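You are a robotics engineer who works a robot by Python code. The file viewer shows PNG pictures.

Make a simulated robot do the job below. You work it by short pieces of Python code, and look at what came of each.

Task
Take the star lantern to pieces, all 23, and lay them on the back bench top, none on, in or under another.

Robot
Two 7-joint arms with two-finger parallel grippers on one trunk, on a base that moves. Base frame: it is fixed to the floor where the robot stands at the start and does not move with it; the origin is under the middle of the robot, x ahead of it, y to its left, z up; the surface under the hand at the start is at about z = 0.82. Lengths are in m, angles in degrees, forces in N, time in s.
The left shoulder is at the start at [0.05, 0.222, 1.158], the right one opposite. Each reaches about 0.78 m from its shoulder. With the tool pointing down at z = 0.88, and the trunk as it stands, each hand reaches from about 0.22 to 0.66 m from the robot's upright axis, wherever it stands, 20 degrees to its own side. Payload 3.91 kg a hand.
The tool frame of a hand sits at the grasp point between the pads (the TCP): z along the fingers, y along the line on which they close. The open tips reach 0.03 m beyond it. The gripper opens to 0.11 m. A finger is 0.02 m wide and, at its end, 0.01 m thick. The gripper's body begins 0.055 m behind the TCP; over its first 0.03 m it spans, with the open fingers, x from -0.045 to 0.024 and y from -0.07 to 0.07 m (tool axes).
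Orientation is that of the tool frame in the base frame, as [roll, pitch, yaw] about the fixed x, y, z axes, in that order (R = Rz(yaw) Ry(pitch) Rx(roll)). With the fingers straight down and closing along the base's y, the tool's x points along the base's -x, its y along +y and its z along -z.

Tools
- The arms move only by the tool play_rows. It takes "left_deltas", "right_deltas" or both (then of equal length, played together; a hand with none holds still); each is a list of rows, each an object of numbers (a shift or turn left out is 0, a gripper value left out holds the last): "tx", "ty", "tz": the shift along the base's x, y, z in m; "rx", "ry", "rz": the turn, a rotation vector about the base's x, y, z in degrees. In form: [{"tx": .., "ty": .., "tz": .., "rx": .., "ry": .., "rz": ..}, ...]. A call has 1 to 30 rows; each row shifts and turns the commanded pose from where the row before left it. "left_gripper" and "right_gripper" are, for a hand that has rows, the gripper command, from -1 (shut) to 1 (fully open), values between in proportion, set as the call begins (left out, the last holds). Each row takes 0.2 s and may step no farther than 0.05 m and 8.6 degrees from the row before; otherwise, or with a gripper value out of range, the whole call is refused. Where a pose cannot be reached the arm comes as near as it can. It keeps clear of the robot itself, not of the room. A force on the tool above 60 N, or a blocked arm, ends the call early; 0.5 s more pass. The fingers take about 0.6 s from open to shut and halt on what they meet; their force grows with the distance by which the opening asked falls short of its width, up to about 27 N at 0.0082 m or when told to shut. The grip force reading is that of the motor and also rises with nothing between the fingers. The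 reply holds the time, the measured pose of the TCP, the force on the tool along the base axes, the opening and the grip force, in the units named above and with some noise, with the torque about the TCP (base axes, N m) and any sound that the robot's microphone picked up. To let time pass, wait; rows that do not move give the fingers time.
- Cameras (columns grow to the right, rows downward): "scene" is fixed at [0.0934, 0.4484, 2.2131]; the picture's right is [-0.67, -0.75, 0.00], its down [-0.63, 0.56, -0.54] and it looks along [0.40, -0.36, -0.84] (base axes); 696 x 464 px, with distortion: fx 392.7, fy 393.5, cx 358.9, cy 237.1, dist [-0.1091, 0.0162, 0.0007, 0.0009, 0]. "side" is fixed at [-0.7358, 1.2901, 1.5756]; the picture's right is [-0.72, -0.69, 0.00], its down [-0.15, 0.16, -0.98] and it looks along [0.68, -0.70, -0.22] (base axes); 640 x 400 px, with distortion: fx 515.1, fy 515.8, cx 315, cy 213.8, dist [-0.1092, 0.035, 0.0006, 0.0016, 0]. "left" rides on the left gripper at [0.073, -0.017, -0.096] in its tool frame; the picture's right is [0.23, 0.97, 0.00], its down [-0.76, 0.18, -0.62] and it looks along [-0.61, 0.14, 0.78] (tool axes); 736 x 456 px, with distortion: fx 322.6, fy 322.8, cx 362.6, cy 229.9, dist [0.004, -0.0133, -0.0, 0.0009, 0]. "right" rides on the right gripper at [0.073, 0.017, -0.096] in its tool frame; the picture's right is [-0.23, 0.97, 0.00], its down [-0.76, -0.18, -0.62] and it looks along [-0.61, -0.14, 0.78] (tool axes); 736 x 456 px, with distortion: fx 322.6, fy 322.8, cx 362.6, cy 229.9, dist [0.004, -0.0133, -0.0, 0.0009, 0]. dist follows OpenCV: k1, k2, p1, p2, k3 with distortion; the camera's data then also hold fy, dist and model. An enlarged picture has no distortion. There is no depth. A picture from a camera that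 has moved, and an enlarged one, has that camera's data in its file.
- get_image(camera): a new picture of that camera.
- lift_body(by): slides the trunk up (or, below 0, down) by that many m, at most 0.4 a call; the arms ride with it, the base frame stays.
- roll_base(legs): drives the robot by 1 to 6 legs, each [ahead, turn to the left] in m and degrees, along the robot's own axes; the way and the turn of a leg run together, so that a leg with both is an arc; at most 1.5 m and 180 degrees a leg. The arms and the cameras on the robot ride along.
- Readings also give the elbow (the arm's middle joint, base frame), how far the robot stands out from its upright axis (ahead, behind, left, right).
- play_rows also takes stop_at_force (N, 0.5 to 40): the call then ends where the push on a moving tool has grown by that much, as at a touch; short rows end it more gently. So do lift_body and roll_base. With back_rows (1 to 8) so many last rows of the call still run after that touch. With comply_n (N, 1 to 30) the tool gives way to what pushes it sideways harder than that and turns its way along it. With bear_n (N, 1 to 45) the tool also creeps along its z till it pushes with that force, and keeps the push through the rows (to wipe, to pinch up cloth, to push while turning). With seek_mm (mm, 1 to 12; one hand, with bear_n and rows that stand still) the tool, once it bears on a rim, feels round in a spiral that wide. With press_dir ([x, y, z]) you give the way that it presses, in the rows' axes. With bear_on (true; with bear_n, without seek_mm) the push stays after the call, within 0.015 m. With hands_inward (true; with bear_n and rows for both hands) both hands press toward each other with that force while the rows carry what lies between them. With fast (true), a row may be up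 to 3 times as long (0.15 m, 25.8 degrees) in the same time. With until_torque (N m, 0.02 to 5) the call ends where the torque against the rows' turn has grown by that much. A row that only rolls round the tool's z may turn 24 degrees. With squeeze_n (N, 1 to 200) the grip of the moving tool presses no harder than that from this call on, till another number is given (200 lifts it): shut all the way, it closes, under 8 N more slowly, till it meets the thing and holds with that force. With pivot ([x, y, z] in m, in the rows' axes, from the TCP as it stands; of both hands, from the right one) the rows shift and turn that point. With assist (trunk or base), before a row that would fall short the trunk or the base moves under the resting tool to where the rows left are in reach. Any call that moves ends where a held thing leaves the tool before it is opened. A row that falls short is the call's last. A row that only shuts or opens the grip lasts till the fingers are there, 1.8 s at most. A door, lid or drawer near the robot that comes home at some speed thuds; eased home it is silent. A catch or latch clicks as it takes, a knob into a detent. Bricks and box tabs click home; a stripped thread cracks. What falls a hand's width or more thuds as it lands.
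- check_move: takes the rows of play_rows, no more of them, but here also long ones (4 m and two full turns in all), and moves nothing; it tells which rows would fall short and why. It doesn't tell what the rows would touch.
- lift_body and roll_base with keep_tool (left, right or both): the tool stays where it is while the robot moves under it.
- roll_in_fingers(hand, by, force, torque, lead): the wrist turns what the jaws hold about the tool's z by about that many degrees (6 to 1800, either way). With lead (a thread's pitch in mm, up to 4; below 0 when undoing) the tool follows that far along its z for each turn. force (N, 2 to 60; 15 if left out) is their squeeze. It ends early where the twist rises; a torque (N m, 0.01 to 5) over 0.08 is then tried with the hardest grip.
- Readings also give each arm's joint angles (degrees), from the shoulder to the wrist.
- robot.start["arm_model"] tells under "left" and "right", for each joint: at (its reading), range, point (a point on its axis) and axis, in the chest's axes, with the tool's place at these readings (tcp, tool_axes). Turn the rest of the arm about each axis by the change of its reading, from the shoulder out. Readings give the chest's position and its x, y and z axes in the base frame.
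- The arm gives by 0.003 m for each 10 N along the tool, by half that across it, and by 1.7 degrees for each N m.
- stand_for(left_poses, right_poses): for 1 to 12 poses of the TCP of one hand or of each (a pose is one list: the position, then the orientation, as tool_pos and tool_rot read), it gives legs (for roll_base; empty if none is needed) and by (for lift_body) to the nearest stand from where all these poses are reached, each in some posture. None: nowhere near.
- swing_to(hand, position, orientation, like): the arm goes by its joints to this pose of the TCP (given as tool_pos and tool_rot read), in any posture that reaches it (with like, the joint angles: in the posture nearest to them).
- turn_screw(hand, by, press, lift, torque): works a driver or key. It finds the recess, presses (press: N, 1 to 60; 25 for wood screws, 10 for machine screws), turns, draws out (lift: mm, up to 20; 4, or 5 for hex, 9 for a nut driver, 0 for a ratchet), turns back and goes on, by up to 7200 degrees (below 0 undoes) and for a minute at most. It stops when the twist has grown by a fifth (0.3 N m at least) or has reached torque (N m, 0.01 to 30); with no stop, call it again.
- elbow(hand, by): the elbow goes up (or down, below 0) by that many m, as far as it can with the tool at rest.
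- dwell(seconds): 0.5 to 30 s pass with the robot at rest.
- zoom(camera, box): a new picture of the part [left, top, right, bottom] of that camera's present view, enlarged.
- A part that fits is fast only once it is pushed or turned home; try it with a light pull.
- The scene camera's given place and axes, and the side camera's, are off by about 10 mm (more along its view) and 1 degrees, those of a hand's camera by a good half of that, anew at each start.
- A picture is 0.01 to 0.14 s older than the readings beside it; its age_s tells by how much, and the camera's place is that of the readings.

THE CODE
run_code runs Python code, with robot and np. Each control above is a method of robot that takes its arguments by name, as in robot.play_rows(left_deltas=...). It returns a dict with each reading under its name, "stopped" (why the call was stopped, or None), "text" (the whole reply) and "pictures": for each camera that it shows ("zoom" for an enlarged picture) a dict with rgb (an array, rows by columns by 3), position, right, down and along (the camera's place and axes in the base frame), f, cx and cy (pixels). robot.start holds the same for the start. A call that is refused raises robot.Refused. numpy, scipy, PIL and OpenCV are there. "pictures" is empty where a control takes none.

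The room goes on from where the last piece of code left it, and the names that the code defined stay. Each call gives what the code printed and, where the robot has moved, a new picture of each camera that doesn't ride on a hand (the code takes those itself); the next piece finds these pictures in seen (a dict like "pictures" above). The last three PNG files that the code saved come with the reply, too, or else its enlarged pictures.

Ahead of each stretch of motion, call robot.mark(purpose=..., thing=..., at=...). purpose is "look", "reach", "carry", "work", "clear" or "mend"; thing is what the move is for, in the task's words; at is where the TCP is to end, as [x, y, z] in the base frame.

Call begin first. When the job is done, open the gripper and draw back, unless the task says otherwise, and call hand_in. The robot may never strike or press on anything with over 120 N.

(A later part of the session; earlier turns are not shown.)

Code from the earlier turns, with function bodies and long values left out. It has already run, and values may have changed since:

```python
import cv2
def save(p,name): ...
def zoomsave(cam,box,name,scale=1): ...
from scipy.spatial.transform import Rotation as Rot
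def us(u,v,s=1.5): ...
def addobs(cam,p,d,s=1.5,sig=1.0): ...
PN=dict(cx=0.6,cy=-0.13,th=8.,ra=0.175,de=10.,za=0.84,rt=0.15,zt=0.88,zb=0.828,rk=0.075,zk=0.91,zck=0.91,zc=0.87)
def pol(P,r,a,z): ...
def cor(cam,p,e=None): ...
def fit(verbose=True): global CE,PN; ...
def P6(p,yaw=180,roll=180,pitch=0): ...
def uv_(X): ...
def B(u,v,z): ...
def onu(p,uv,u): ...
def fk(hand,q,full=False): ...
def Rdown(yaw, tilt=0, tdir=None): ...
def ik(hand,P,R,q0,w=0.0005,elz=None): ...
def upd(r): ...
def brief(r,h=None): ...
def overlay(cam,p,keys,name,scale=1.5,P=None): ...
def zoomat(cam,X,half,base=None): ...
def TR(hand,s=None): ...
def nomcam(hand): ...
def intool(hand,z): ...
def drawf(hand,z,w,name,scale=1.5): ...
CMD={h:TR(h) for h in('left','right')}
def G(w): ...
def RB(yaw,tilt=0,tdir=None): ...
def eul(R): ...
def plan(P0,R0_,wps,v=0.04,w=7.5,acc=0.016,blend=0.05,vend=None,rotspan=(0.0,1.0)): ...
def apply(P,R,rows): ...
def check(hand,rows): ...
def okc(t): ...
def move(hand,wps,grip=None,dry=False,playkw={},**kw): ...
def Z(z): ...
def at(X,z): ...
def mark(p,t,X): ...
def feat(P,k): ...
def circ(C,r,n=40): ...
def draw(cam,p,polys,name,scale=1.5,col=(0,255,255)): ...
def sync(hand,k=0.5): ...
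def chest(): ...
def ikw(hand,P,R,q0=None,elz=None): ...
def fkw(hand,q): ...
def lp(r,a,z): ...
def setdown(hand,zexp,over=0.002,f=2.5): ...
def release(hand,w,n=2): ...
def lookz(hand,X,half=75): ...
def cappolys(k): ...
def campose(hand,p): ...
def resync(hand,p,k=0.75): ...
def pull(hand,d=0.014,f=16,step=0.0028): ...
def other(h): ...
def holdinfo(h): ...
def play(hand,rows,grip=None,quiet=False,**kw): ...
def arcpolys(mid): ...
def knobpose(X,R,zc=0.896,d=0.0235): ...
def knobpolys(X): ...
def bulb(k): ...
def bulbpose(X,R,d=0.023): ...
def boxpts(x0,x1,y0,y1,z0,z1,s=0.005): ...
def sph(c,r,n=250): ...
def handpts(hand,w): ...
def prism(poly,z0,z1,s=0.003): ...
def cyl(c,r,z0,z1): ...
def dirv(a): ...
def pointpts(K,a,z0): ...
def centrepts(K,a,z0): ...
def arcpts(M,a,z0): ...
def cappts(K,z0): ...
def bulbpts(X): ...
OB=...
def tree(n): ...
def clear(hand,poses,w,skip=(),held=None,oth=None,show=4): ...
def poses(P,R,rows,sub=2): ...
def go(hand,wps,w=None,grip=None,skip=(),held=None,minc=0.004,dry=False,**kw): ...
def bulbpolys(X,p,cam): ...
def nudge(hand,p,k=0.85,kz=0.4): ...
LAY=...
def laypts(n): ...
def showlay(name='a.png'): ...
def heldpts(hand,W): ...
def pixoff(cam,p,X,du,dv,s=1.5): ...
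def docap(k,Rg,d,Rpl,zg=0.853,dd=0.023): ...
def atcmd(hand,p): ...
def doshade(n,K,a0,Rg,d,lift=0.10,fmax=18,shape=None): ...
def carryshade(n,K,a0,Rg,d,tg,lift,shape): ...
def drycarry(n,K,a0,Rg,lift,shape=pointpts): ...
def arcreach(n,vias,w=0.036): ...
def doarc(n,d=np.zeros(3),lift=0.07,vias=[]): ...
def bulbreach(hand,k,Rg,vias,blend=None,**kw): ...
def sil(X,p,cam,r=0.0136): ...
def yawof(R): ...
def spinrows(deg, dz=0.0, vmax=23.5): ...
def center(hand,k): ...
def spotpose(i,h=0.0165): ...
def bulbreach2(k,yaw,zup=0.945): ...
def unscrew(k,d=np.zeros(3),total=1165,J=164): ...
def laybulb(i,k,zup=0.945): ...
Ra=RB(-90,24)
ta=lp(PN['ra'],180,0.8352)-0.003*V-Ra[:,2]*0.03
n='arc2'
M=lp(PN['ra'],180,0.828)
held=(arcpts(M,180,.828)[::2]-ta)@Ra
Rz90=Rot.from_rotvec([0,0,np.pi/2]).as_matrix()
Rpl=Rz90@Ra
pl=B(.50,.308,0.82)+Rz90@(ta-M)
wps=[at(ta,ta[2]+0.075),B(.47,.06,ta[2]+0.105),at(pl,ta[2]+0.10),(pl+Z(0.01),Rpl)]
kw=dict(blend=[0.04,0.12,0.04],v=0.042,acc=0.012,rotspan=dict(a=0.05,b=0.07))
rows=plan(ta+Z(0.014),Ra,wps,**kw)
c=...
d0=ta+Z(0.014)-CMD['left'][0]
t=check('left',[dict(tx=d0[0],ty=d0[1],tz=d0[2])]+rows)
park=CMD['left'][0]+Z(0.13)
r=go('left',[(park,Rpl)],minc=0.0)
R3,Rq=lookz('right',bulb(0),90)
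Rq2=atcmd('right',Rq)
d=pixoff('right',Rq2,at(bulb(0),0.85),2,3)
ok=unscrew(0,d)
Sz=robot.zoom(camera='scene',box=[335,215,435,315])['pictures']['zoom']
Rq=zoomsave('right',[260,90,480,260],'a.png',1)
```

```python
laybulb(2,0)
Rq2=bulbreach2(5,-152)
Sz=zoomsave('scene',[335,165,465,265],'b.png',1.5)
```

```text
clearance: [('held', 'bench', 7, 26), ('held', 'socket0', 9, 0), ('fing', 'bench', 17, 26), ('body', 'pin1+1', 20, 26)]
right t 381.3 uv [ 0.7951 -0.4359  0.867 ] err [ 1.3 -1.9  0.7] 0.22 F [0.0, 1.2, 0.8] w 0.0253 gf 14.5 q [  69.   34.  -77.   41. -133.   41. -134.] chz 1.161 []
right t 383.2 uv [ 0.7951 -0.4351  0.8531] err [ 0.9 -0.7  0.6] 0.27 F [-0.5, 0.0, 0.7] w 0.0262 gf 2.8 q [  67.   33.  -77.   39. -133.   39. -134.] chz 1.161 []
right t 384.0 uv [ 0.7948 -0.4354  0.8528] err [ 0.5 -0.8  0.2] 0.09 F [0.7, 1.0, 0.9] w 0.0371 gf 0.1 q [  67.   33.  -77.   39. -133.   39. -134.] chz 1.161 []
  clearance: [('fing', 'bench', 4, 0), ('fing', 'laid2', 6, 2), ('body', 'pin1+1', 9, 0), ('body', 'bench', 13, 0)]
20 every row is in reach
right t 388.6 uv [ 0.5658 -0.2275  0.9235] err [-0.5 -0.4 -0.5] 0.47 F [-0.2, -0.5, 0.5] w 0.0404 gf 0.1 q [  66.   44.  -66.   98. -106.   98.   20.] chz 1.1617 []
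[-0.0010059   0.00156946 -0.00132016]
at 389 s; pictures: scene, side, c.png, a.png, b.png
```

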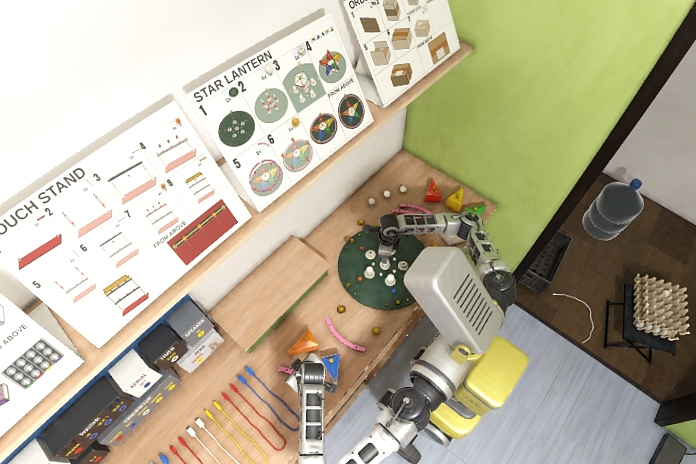

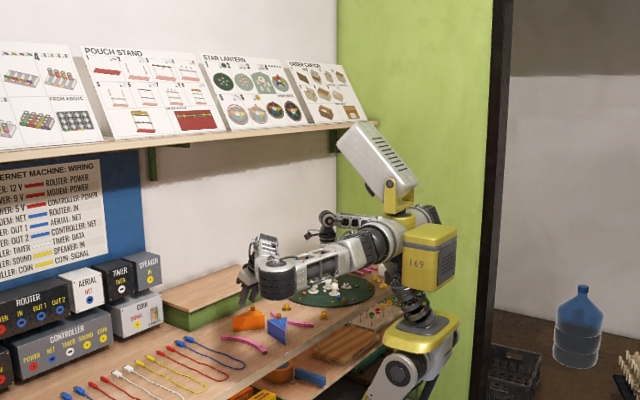

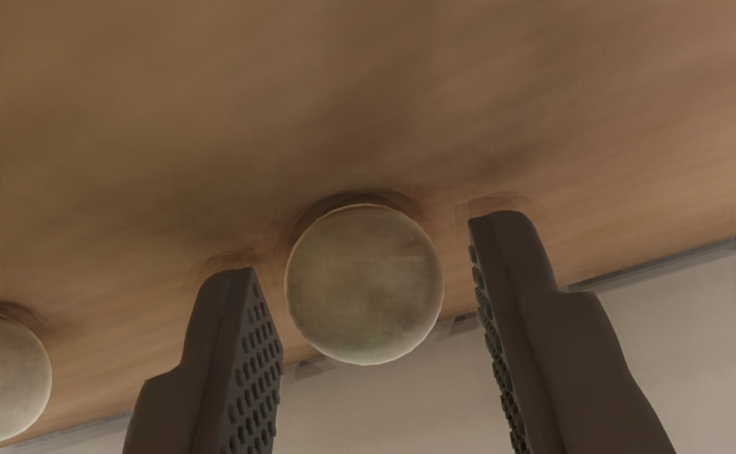

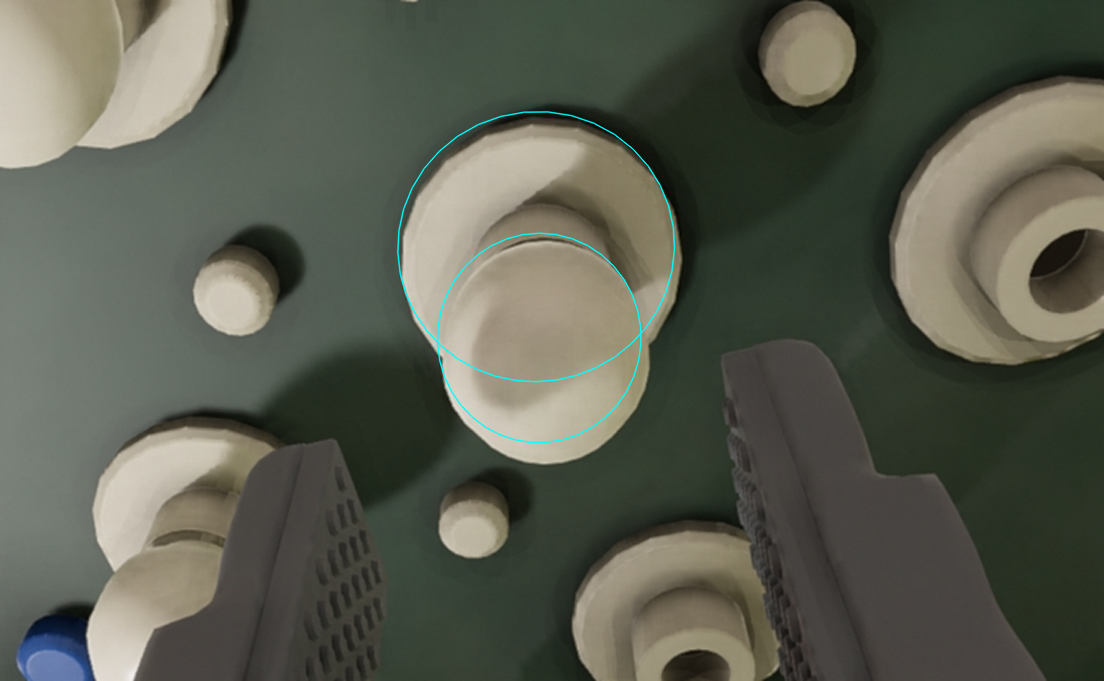

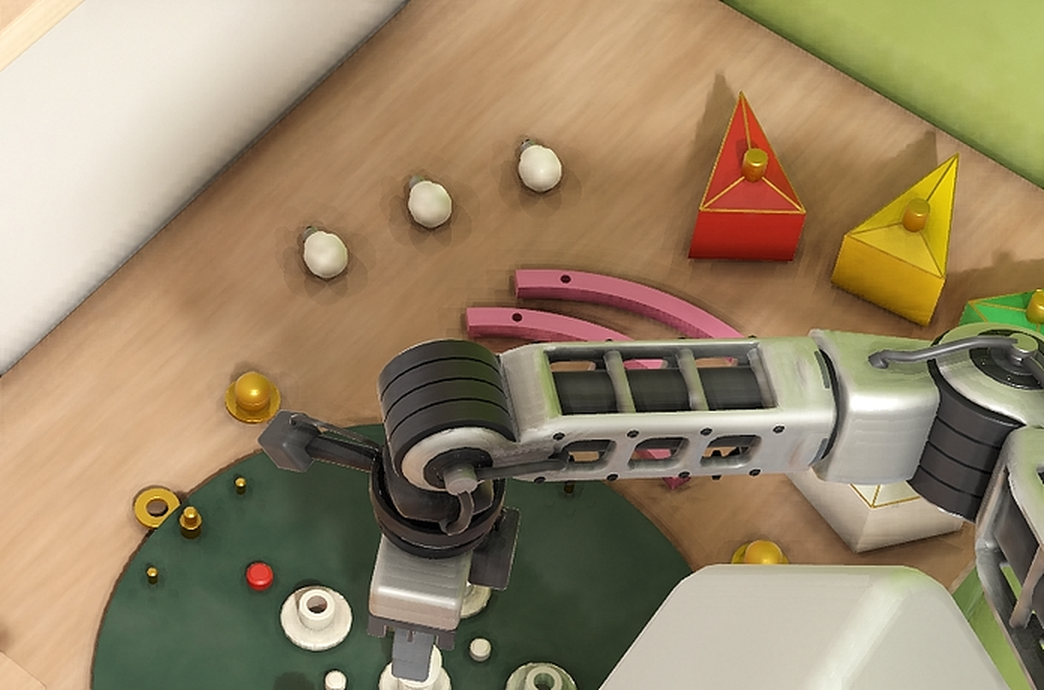

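```python
d=pixoff('right',Rq2,at(bulb(5),0.85),5,7)
ok=unscrew(5,d); print(ok); assert ok
laybulb(3,5)
Rq2=bulbreach2(4,-140)
Sz=zoomsave('scene',[325,165,455,265],'b.png',1.5)
```

```text
offset mm [-0.7 -1.1  0. ]
  clearance: [('fing', 'bulb5', 6, 10), ('fing', 'socket5', 12, 10), ('fing', 'bulb3', 24, 10), ('fing', 'bench', 24, 10)]
right t 389.9 uv [ 0.5651 -0.2267  0.8826] err [-0.6  1.3  0.4] 0.38 F [-0.2, 0.1, 0.3] w 0.0404 gf 0.0 q [  62.   44.  -68.   96. -110.   94.   20.] chz 1.1617 []
right t 393.1 uv [ 0.5644 -0.2276  0.8831] err [-1.1 -0.  -0.5] 0.28 F [-3.2, -1.2, -0.4] w 0.0253 gf 15.1 q [  71.   46.  -81.   96. -103.   87. -162.] chz 1.1616 []
    turned 184 M [-0.08, 0.01, -0.01]
right t 401.6 uv [ 0.5658 -0.2258  0.8866] err [0.3 1.4 1. ] 0.2 F [2.0, -1.6, -2.7] w 0.0251 gf 14.4 q [  71.   46.  -81.   97. -104.   87. -158.] chz 1.1617 []
    turned 506 M [-0.02, -0.03, 0.0]
right t 410.2 uv [ 0.5641 -0.2265  0.8896] err [-0.9  0.6  0.4] 0.29 F [0.6, -0.1, -1.6] w 0.0252 gf 13.9 q [  72.   46.  -81.   97. -103.   88. -158.] chz 1.1644 []
    turned 829 M [0.02, -0.02, -0.03]
right t 418.4 uv [ 0.5651 -0.2275  0.8932] err [-0.  -0.3  0.6] 0.23 F [-0.7, -1.0, 0.0] w 0.0253 gf 15.0 q [  72.   46.  -81.   97. -103.   88. -159.] chz 1.1642 []
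    turned 1152 M [0.0, 0.0, -0.02]
right t 419.7 uv [ 0.5655 -0.2281  0.9039] err [ 0.5 -0.7  0.1] 0.23 F [0.1, 0.0, 0.5] w 0.0253 gf 14.8 q [  73.   46.  -80.   98. -102.   89. -159.] chz 1.1642 []
True
  clearance: [('held', 'bench', 7, 28), ('held', 'socket5', 9, 0), ('fing', 'bench', 17, 28), ('body', 'bench', 26, 28)]
right t 423.0 uv [ 0.8146 -0.3541  0.8667] err [-1.   1.   0.4] 0.43 F [-0.2, 0.6, -0.2] w 0.0253 gf 14.5 q [  69.   26.  -77.   39. -135.   42. -135.] chz 1.1642 []
right t 424.9 uv [ 0.8156 -0.3532  0.8527] err [0.  1.8 0.3] 0.16 F [-0.1, 0.2, -0.9] w 0.0257 gf 2.3 q [  68.   25.  -77.   36. -135.   40. -135.] chz 1.1642 []
right t 425.4 uv [ 0.8156 -0.3535  0.8527] err [0.1 1.  0.2] 0.12 F [-0.5, -0.3, 0.8] w 0.0368 gf 0.1 q [  68.   25.  -77.   36. -135.   40. -135.] chz 1.1642 []
  clearance: [('fing', 'bench', 4, 0), ('fing', 'laid3', 6, 1), ('body', 'bench', 13, 0), ('fing', 'cap0', 21, 0)]
19 every row is in reach
right t 429.6 uv [ 0.5897 -0.159   0.9242] err [ 0.9 -2.2  0.2] 0.17 F [0.5, -0.1, 0.7] w 0.0397 gf 0.1 q [  69.   32.  -70.   90. -108.   99.   13.] chz 1.1646 []
[ 0.00040172 -0.00231333 -0.00102743]
at 430 s; pictures: scene, side, c.png, a.png, b.png
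```

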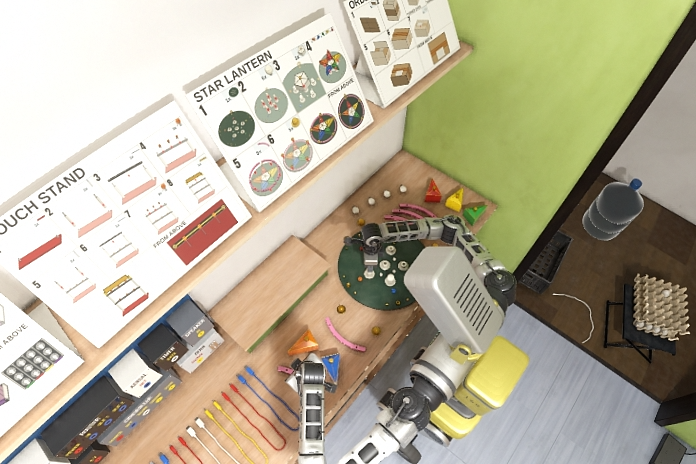

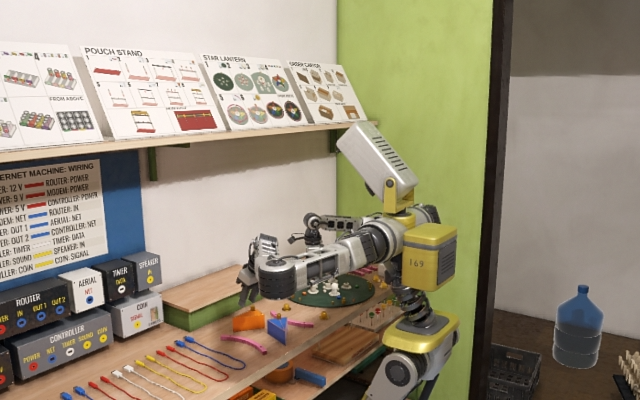

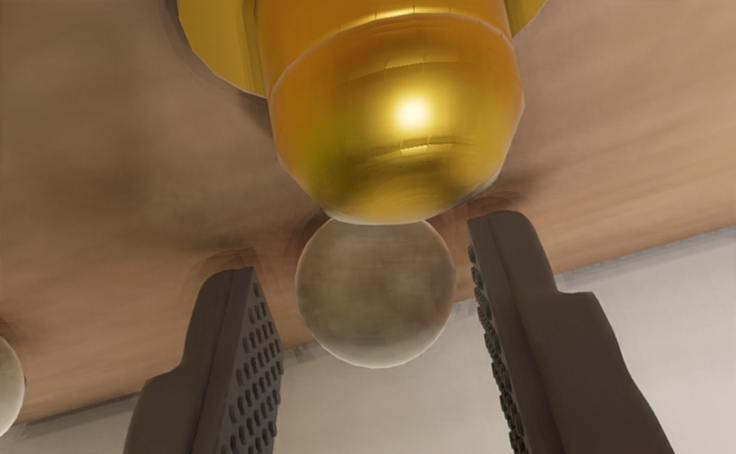

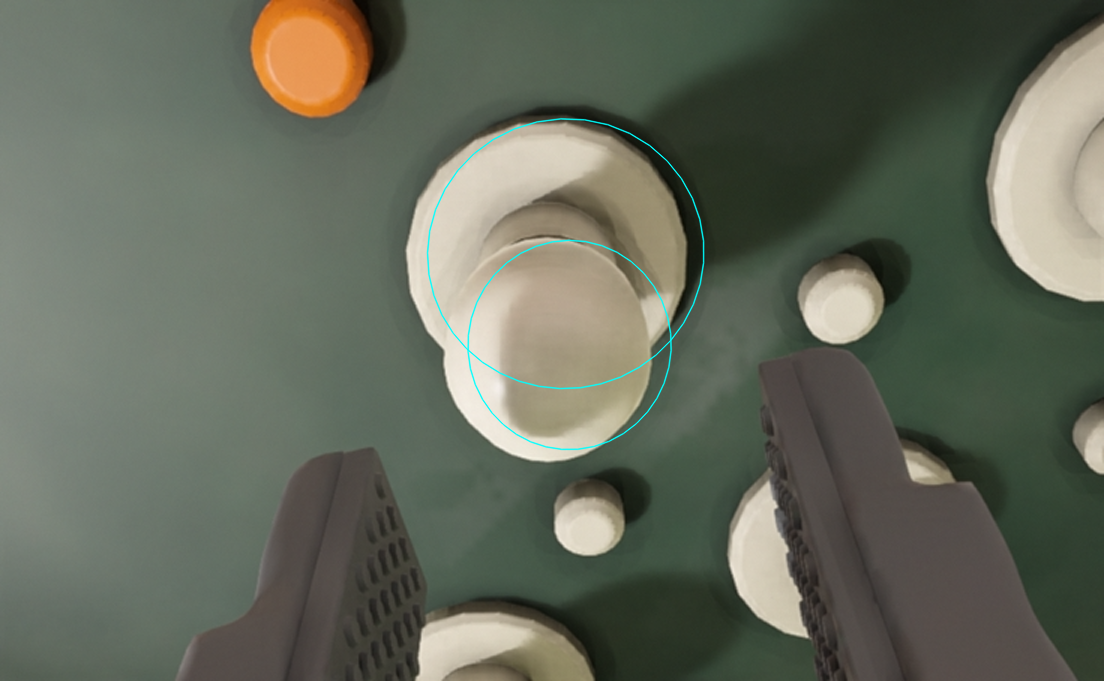

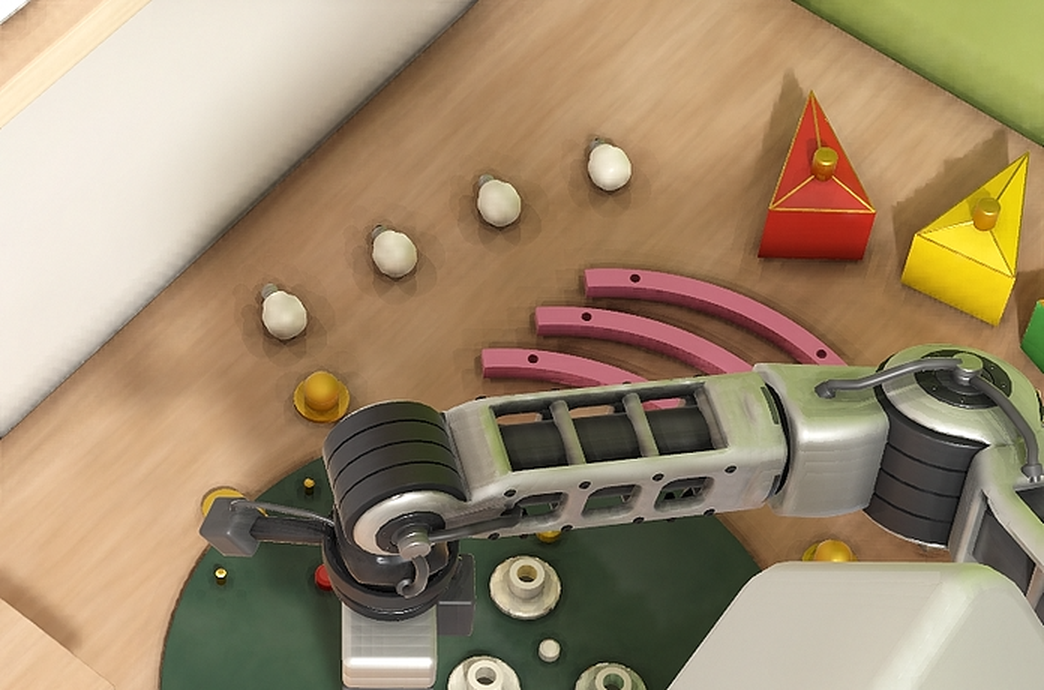

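```python
d=pixoff('right',Rq2,at(bulb(4),0.85),-15,0)
ok=unscrew(4,d,total=1150); print(ok); assert ok
laybulb(4,4)
Rq2=bulbreach2(3,-140)
Sz=zoomsave('scene',[310,175,440,275],'b.png',1.5)
```

```text
offset mm [-1.2  1.7  0. ]
  clearance: [('fing', 'bulb4', 4, 10), ('fing', 'socket4', 10, 10), ('fing', 'peg4', 21, 10), ('fing', 'bench', 24, 10)]
right t 431.0 uv [ 0.588  -0.155   0.8825] err [-0.3 -0.1  0.3] 0.14 F [-0.3, -0.6, -0.6] w 0.0397 gf 0.0 q [  66.   31.  -72.   88. -111.   94.   12.] chz 1.1646 []
right t 434.4 uv [ 0.5867 -0.1564  0.8838] err [-1.3 -1.7  0.2] 0.24 F [-2.5, -3.6, 2.0] w 0.025 gf 14.8 q [  76.   33.  -86.   88. -102.   86. -162.] chz 1.1646 []
    turned 177 M [-0.14, 0.06, -0.02]
right t 443.2 uv [ 0.5876 -0.1548  0.8858] err [ 0.3 -0.1 -0.4] 0.13 F [4.6, -0.6, 0.5] w 0.0254 gf 15.0 q [  76.   33.  -86.   88. -102.   86. -156.] chz 1.1647 []
    turned 497 M [-0.02, 0.0, -0.02]
right t 451.2 uv [ 0.5871 -0.1544  0.8886] err [-0.4  0.1  0.4] 0.29 F [-0.8, 1.3, -3.6] w 0.025 gf 14.6 q [  76.   33.  -86.   89. -101.   86. -157.] chz 1.1645 []
    turned 818 M [-0.01, -0.08, -0.06]
right t 459.8 uv [ 0.5877 -0.1545  0.8915] err [0.2 0.  0.1] 0.34 F [1.7, 1.9, -0.2] w 0.0253 gf 15.2 q [  77.   33.  -87.   88. -101.   86. -158.] chz 1.1645 []
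    turned 1140 M [0.05, -0.06, 0.01]
right t 461.1 uv [ 0.5883 -0.1535  0.9026] err [0.7 1.1 0.1] 0.4 F [0.0, 0.1, -0.4] w 0.0253 gf 14.3 q [  78.   33.  -86.   89. -100.   87. -158.] chz 1.1645 []
True
  clearance: [('held', 'bench', 7, 26), ('held', 'socket4', 8, 0), ('fing', 'bench', 17, 26), ('body', 'bench', 26, 26)]
right t 464.0 uv [ 0.8154 -0.2727  0.8653] err [ 0.8 -1.  -1. ] 0.13 F [0.3, -0.2, 0.5] w 0.0253 gf 14.1 q [  69.   27.  -79.   45. -118.   35. -161.] chz 1.1645 []
right t 465.9 uv [ 0.816  -0.2719  0.853 ] err [1.  0.2 0.9] 0.1 F [-0.7, 0.0, 1.0] w 0.0264 gf 2.3 q [  68.   26.  -79.   43. -118.   33. -161.] chz 1.1645 []
right t 466.9 uv [ 0.8159 -0.2716  0.8529] err [0.6 0.3 0.6] 0.07 F [0.0, 0.5, -0.1] w 0.0372 gf 0.1 q [  68.   26.  -79.   43. -118.   33. -161.] chz 1.1645 []
  clearance: [('fing', 'bench', 4, 0), ('fing', 'laid4', 6, 1), ('body', 'bench', 13, 0), ('body', 'peg0', 17, 0)]
22 every row is in reach
right t 471.8 uv [ 0.504  -0.1834  0.9239] err [-2.5 -0.  -0.1] 0.41 F [0.0, -0.4, 0.0] w 0.0403 gf 0.1 q [  66.   45.  -71.  113. -104.   97.   23.] chz 1.1655 []
[-0.00152954  0.0002844  -0.00108312]
at 472 s; pictures: scene, side, c.png, a.png, b.png
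```

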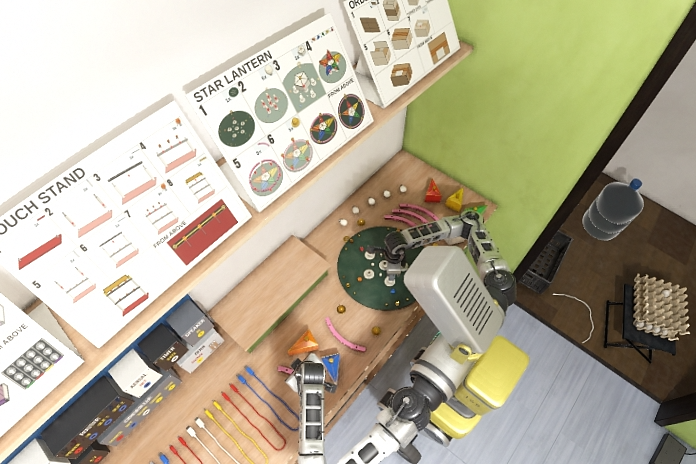

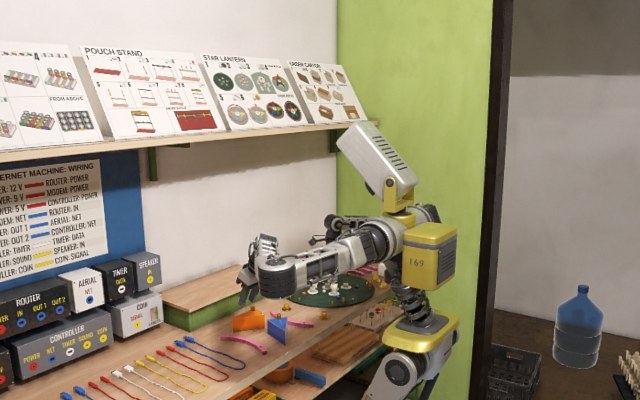

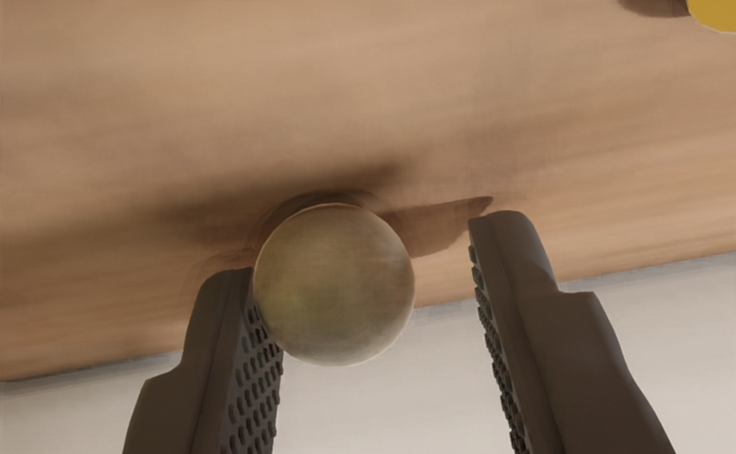

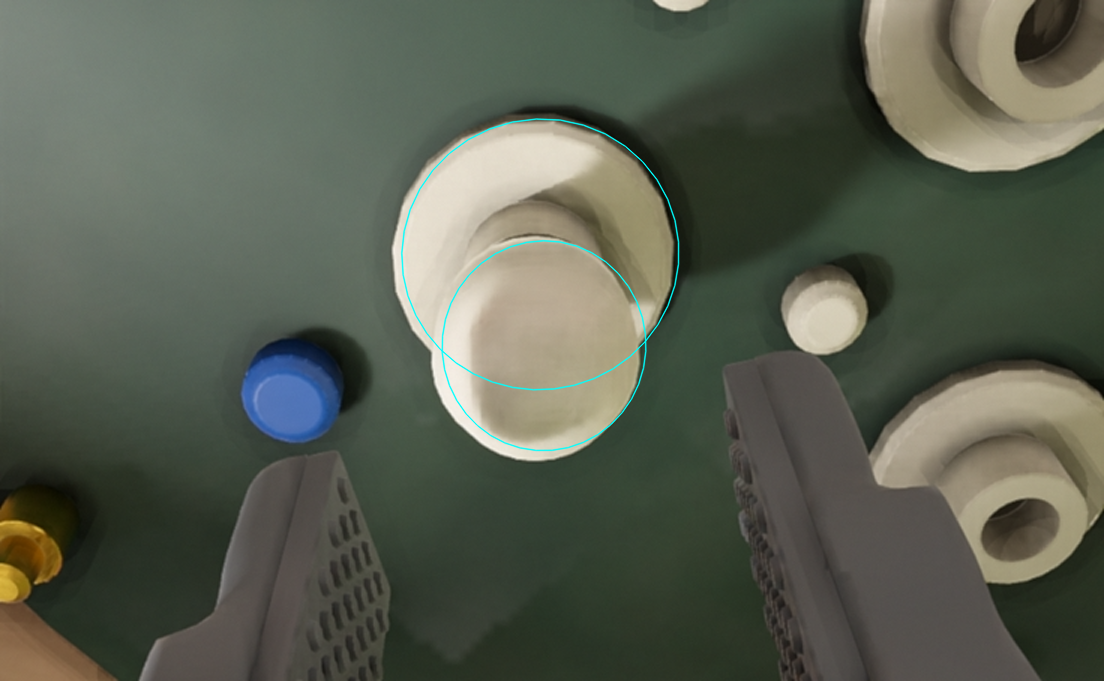

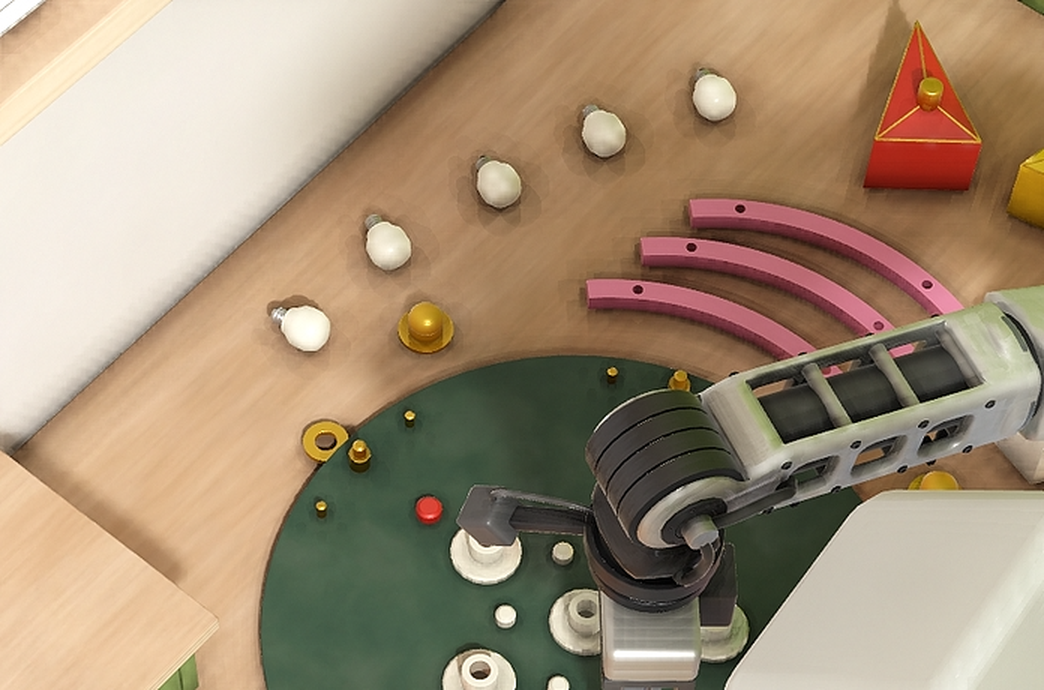

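```python
d=pixoff('right',Rq2,at(bulb(3),0.85),-7,0)
ok=unscrew(3,d,total=1150); print(ok); assert ok
laybulb(5,3)
Sz=zoomsave('scene',[310,175,440,275],'b.png',1.5)
```

```text
offset mm [-0.6  0.8  0. ]
  clearance: [('fing', 'bulb3', 6, 10), ('fing', 'socket3', 11, 10), ('fing', 'peg3', 16, 10), ('fing', 'bench', 24, 10)]
right t 473.1 uv [ 0.5065 -0.1832  0.8806] err [ 0.6 -0.3 -1.6] 0.31 F [-0.6, 0.4, 0.1] w 0.0403 gf 0.0 q [  62.   45.  -74.  111. -110.   93.   22.] chz 1.1655 []
right t 476.9 uv [ 0.5065 -0.1821  0.8839] err [0.2 0.9 1.1] 0.15 F [-0.5, 0.1, -0.8] w 0.0252 gf 14.9 q [  75.   46.  -89.  111. -103.   84. -161.] chz 1.1631 []
    turned 186 M [0.0, -0.01, 0.01]
right t 485.7 uv [ 0.5061 -0.1828  0.8845] err [-0.1  0.2 -1.4] 0.25 F [1.2, -0.5, -3.0] w 0.0253 gf 14.1 q [  74.   46.  -88.  111. -104.   85. -158.] chz 1.1632 []
    turned 508 M [-0.06, -0.01, 0.04]
right t 494.0 uv [ 0.5058 -0.1841  0.8896] err [-0.4 -1.2  0.6] 0.25 F [-0.2, -3.7, 1.6] w 0.0254 gf 14.5 q [  75.   46.  -88.  111. -103.   86. -159.] chz 1.1616 []
    turned 831 M [-0.06, 0.04, 0.01]
right t 502.3 uv [ 0.5066 -0.1827  0.8937] err [1.  0.5 1.6] 0.31 F [0.1, 0.6, 0.1] w 0.0254 gf 14.8 q [  75.   46.  -87.  111. -102.   86. -159.] chz 1.1619 []
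    turned 1150 M [-0.01, 0.0, -0.02]
right t 503.8 uv [ 0.5063 -0.1819  0.9028] err [ 0.3  1.1 -0.8] 0.16 F [0.8, -0.2, 0.2] w 0.0254 gf 14.7 q [  76.   46.  -87.  112. -101.   87. -158.] chz 1.1619 []
True
  clearance: [('held', 'bench', 7, 28), ('held', 'socket3', 8, 0), ('fing', 'bench', 17, 28), ('body', 'bench', 26, 28)]
right t 507.0 uv [ 0.8055 -0.1727  0.8665] err [-1.3 -0.7  0.2] 0.08 F [-0.9, 0.1, -0.1] w 0.0254 gf 15.0 q [  69.   20.  -81.   51. -131.   40. -144.] chz 1.1656 []
right t 509.0 uv [ 0.807  -0.1748  0.8532] err [ 0.8 -2.4  0.8] 0.15 F [0.1, -0.2, 1.1] w 0.0261 gf 2.7 q [  68.   18.  -82.   48. -131.   37. -145.] chz 1.1656 []
right t 509.8 uv [ 0.8069 -0.1749  0.8532] err [ 0.5 -1.9  0.6] 0.15 F [0.2, 0.1, 0.1] w 0.0375 gf 0.1 q [  68.   18.  -82.   48. -131.   37. -145.] chz 1.1656 []
at 510 s; pictures: scene, side, c.png, b.png
```

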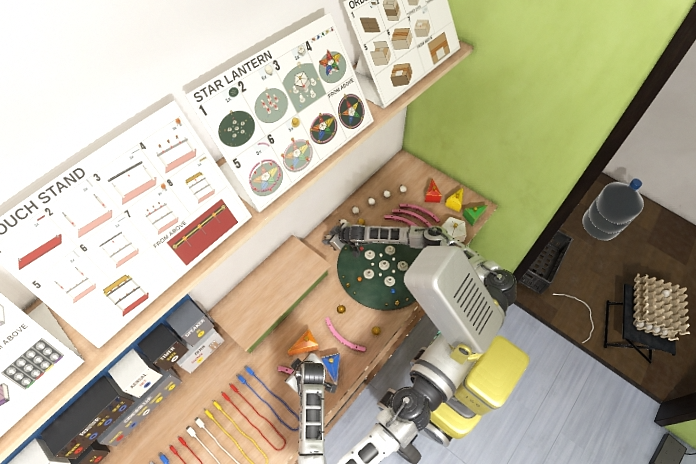

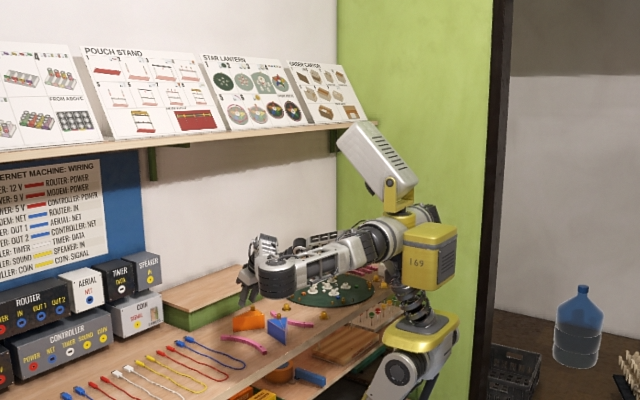

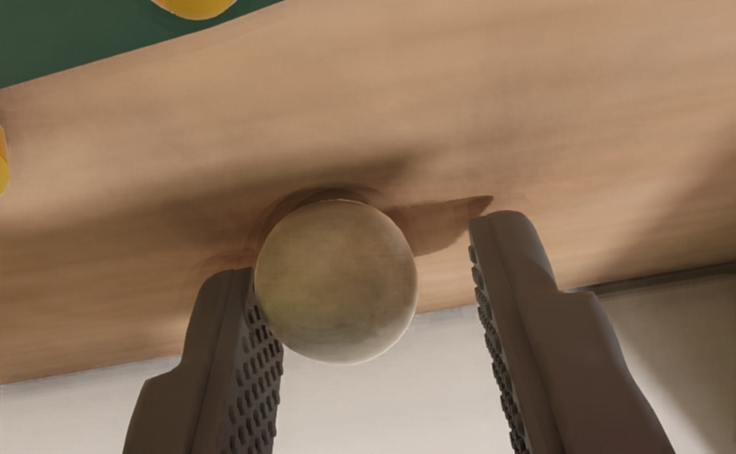

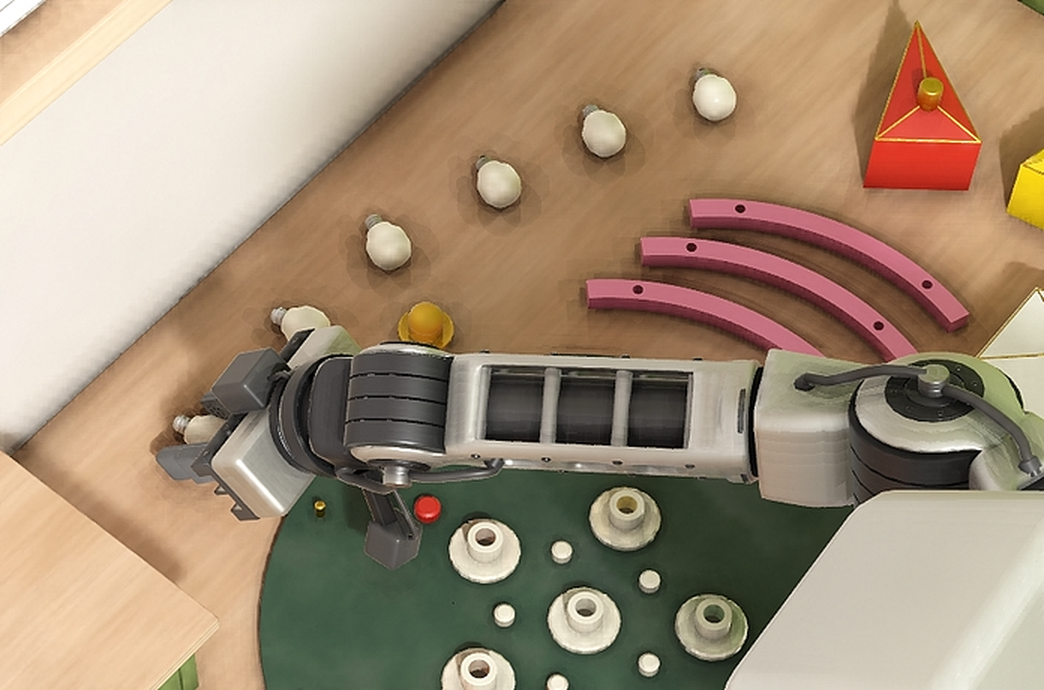

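```python
OB['ring']=cyl(lp(.2,0,0),.015,.82,.828)
P=CMD['right'][0]; endR=B(0.53,-0.27,1.05); endL=B(0.47,0.31,1.07)
rowsR=plan(*CMD['right'],[at(P,0.96),(endR,RB(0,20))],blend=0.07,v=0.04,acc=0.012,rotspan=dict(a=0.04,b=0.0))
N=len(rowsR); x=np.linspace(0,1,N+1); s=np.diff(x*x*(3-2*x)); dL=endL-CMD['left'][0]
rowsL=[dict(tx=float(dL[0]*k),ty=float(dL[1]*k),tz=float(dL[2]*k)) for k in s]
c1=clear('right',poses(*CMD['right'],rowsR),0.11); c2=clear('left',poses(*CMD['left'],rowsL),0.11)
t=robot.check_move(left_deltas=rowsL,right_deltas=rowsR)['text']; print(N,t)
assert okc(t) and c1>0.002 and c2>0.01
mark('clear','star lantern',endR)
r=upd(robot.play_rows(left_deltas=rowsL,right_deltas=rowsR,left_gripper=1,right_gripper=1,squeeze_n=200)); brief(r)
Sz=robot.zoom(camera='scene',box=[260,160,510,400])['pictures']['zoom']; save(cv2.resize(Sz['rgb'],None,fx=2,fy=2,interpolation=cv2.INTER_CUBIC),'a.png')
Dz=zoomsave('side',[200,245,420,375],'b.png',2)
Rf=robot.get_image(camera='right')['pictures']['right']; save(cv2.resize(Rf['rgb'],None,fx=1.5,fy=1.5,interpolation=cv2.INTER_CUBIC),'c.png')
```

```text
clearance: [('fing', 'bench', 4, 0), ('body', 'bench', 13, 0), ('fing', 'laid4', 15, 0), ('body', 'post0', 26, 0)]
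  clearance: []
14 every row is in reach
left pos [0.4217, 0.3741, 1.0704] uv [0.471 0.31  1.07 ] rot [-179.8, 24.1, -171.5] F [-0.1, 0.2, -0.3] M [0.03, -0.02, 0.01] w 0.11 gf 0.1 q [80.6, 86.5, -59.5, 133.8, 86.5, -89.4, 47.6]
right pos [0.5632, -0.1924, 1.0497] uv [ 0.53  -0.271  1.05 ] rot [179.7, 19.9, -172.1] F [0.3, -0.2, -0.2] M [-0.02, -0.01, -0.01] w 0.11 gf 0.1 q [86.4, 64.7, -71.1, 121.8, -99.5, 92.7, -125.3]
  t 513.7 chest [0.108, 0.0081, 1.1574] stopped None {}
at 514 s; pictures: scene, side, a.png, b.png, c.png
```

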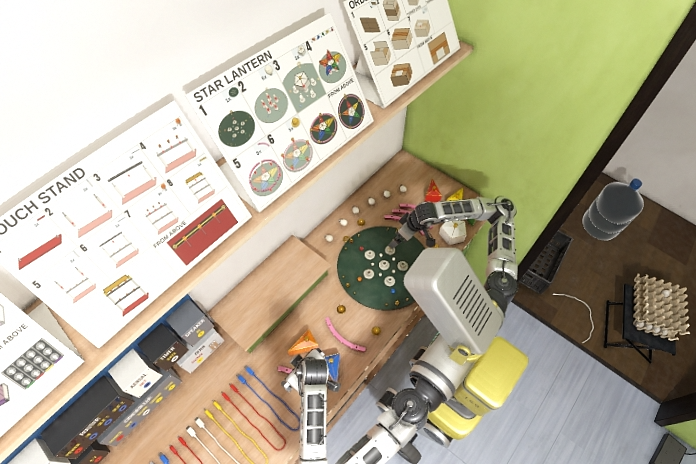

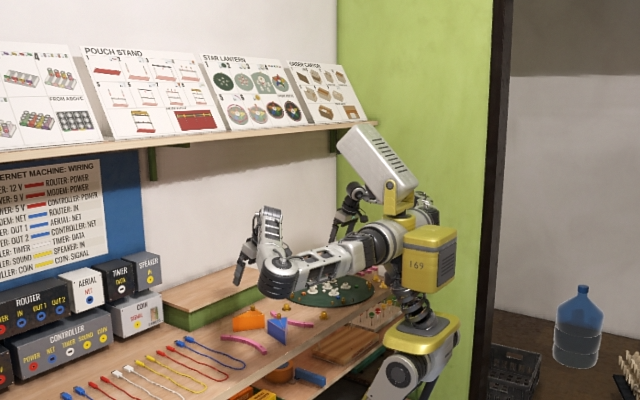

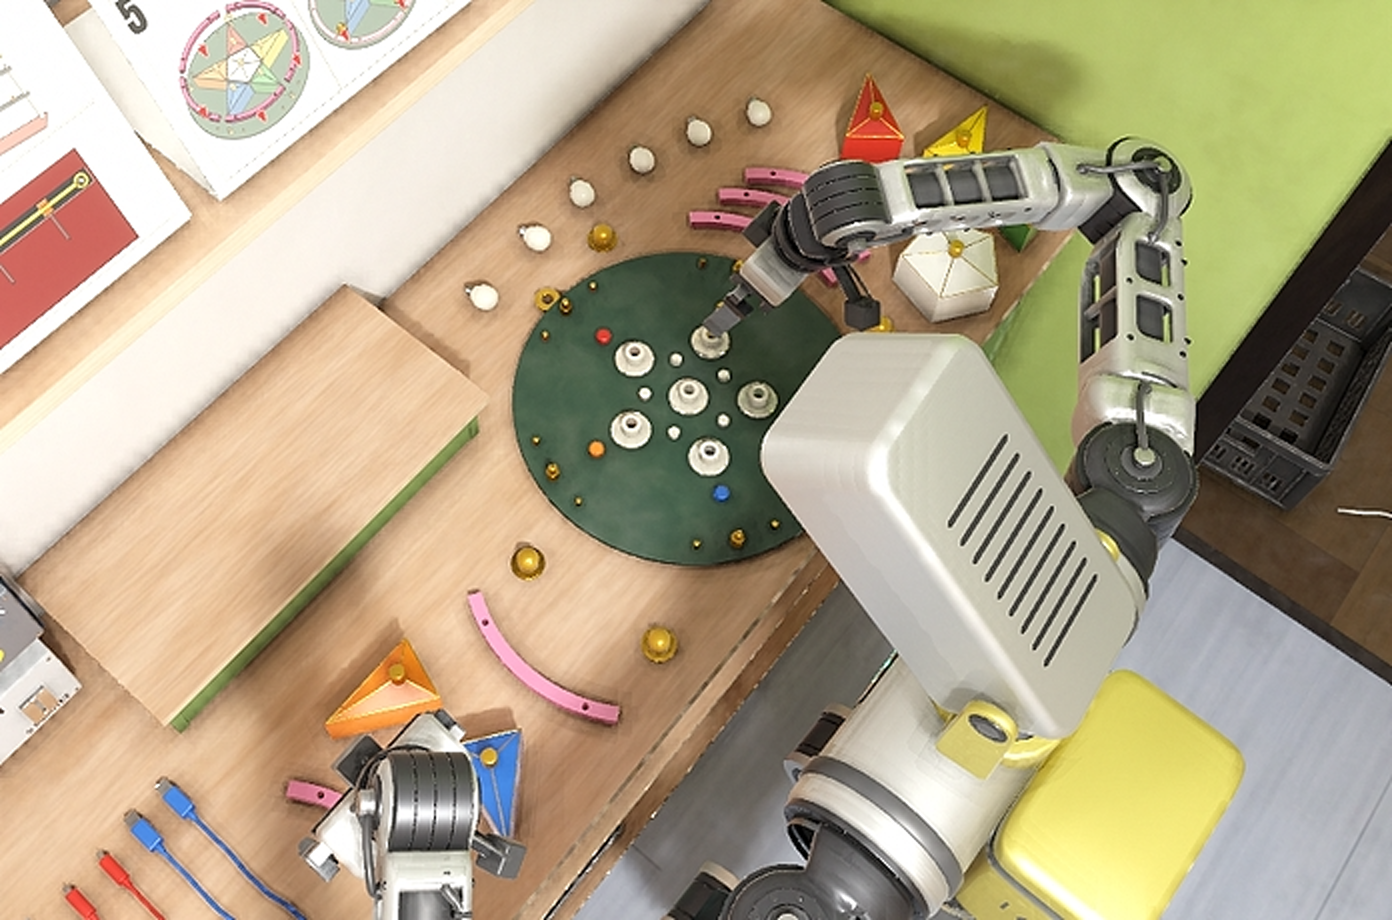

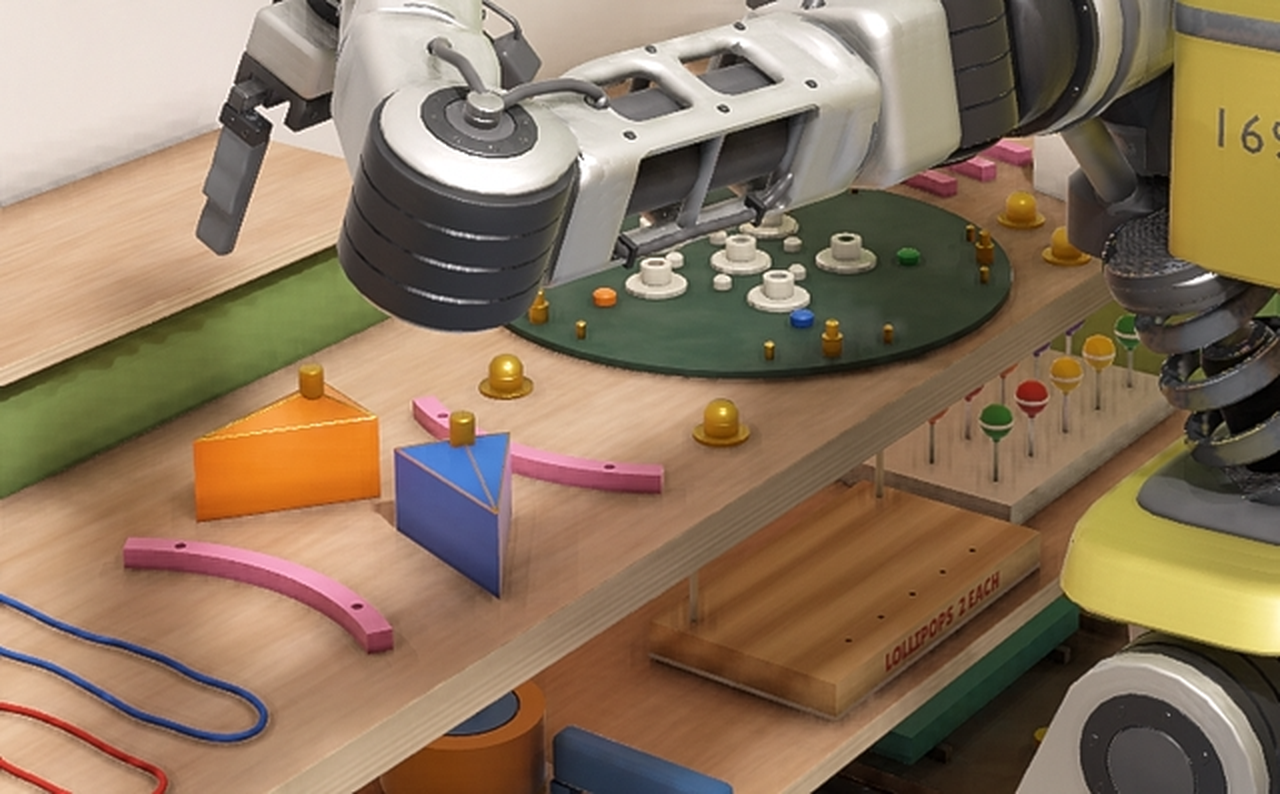

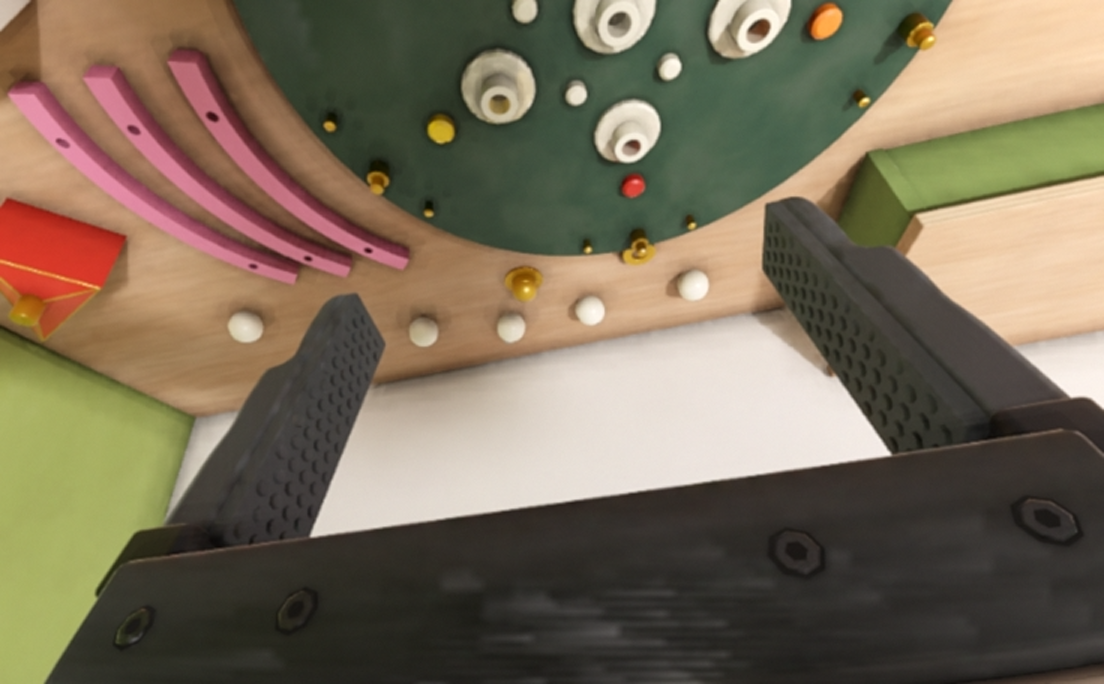

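```python
A0=robot.zoom(camera='scene',box=[315,175,425,255])['pictures']['zoom']
r=robot.dwell(seconds=2)
A1=robot.zoom(camera='scene',box=[315,175,425,255])['pictures']['zoom']
df=np.abs(cv2.GaussianBlur(A0['rgb'],(0,0),2).astype(int)-cv2.GaussianBlur(A1['rgb'],(0,0),2).astype(int)).max(2)
print(df.max(),(df>25).sum()); save(np.hstack([A0['rgb'],A1['rgb']]),'a.png')
```

```text
49 99
at 516 s; pictures: scene, side, a.png
```

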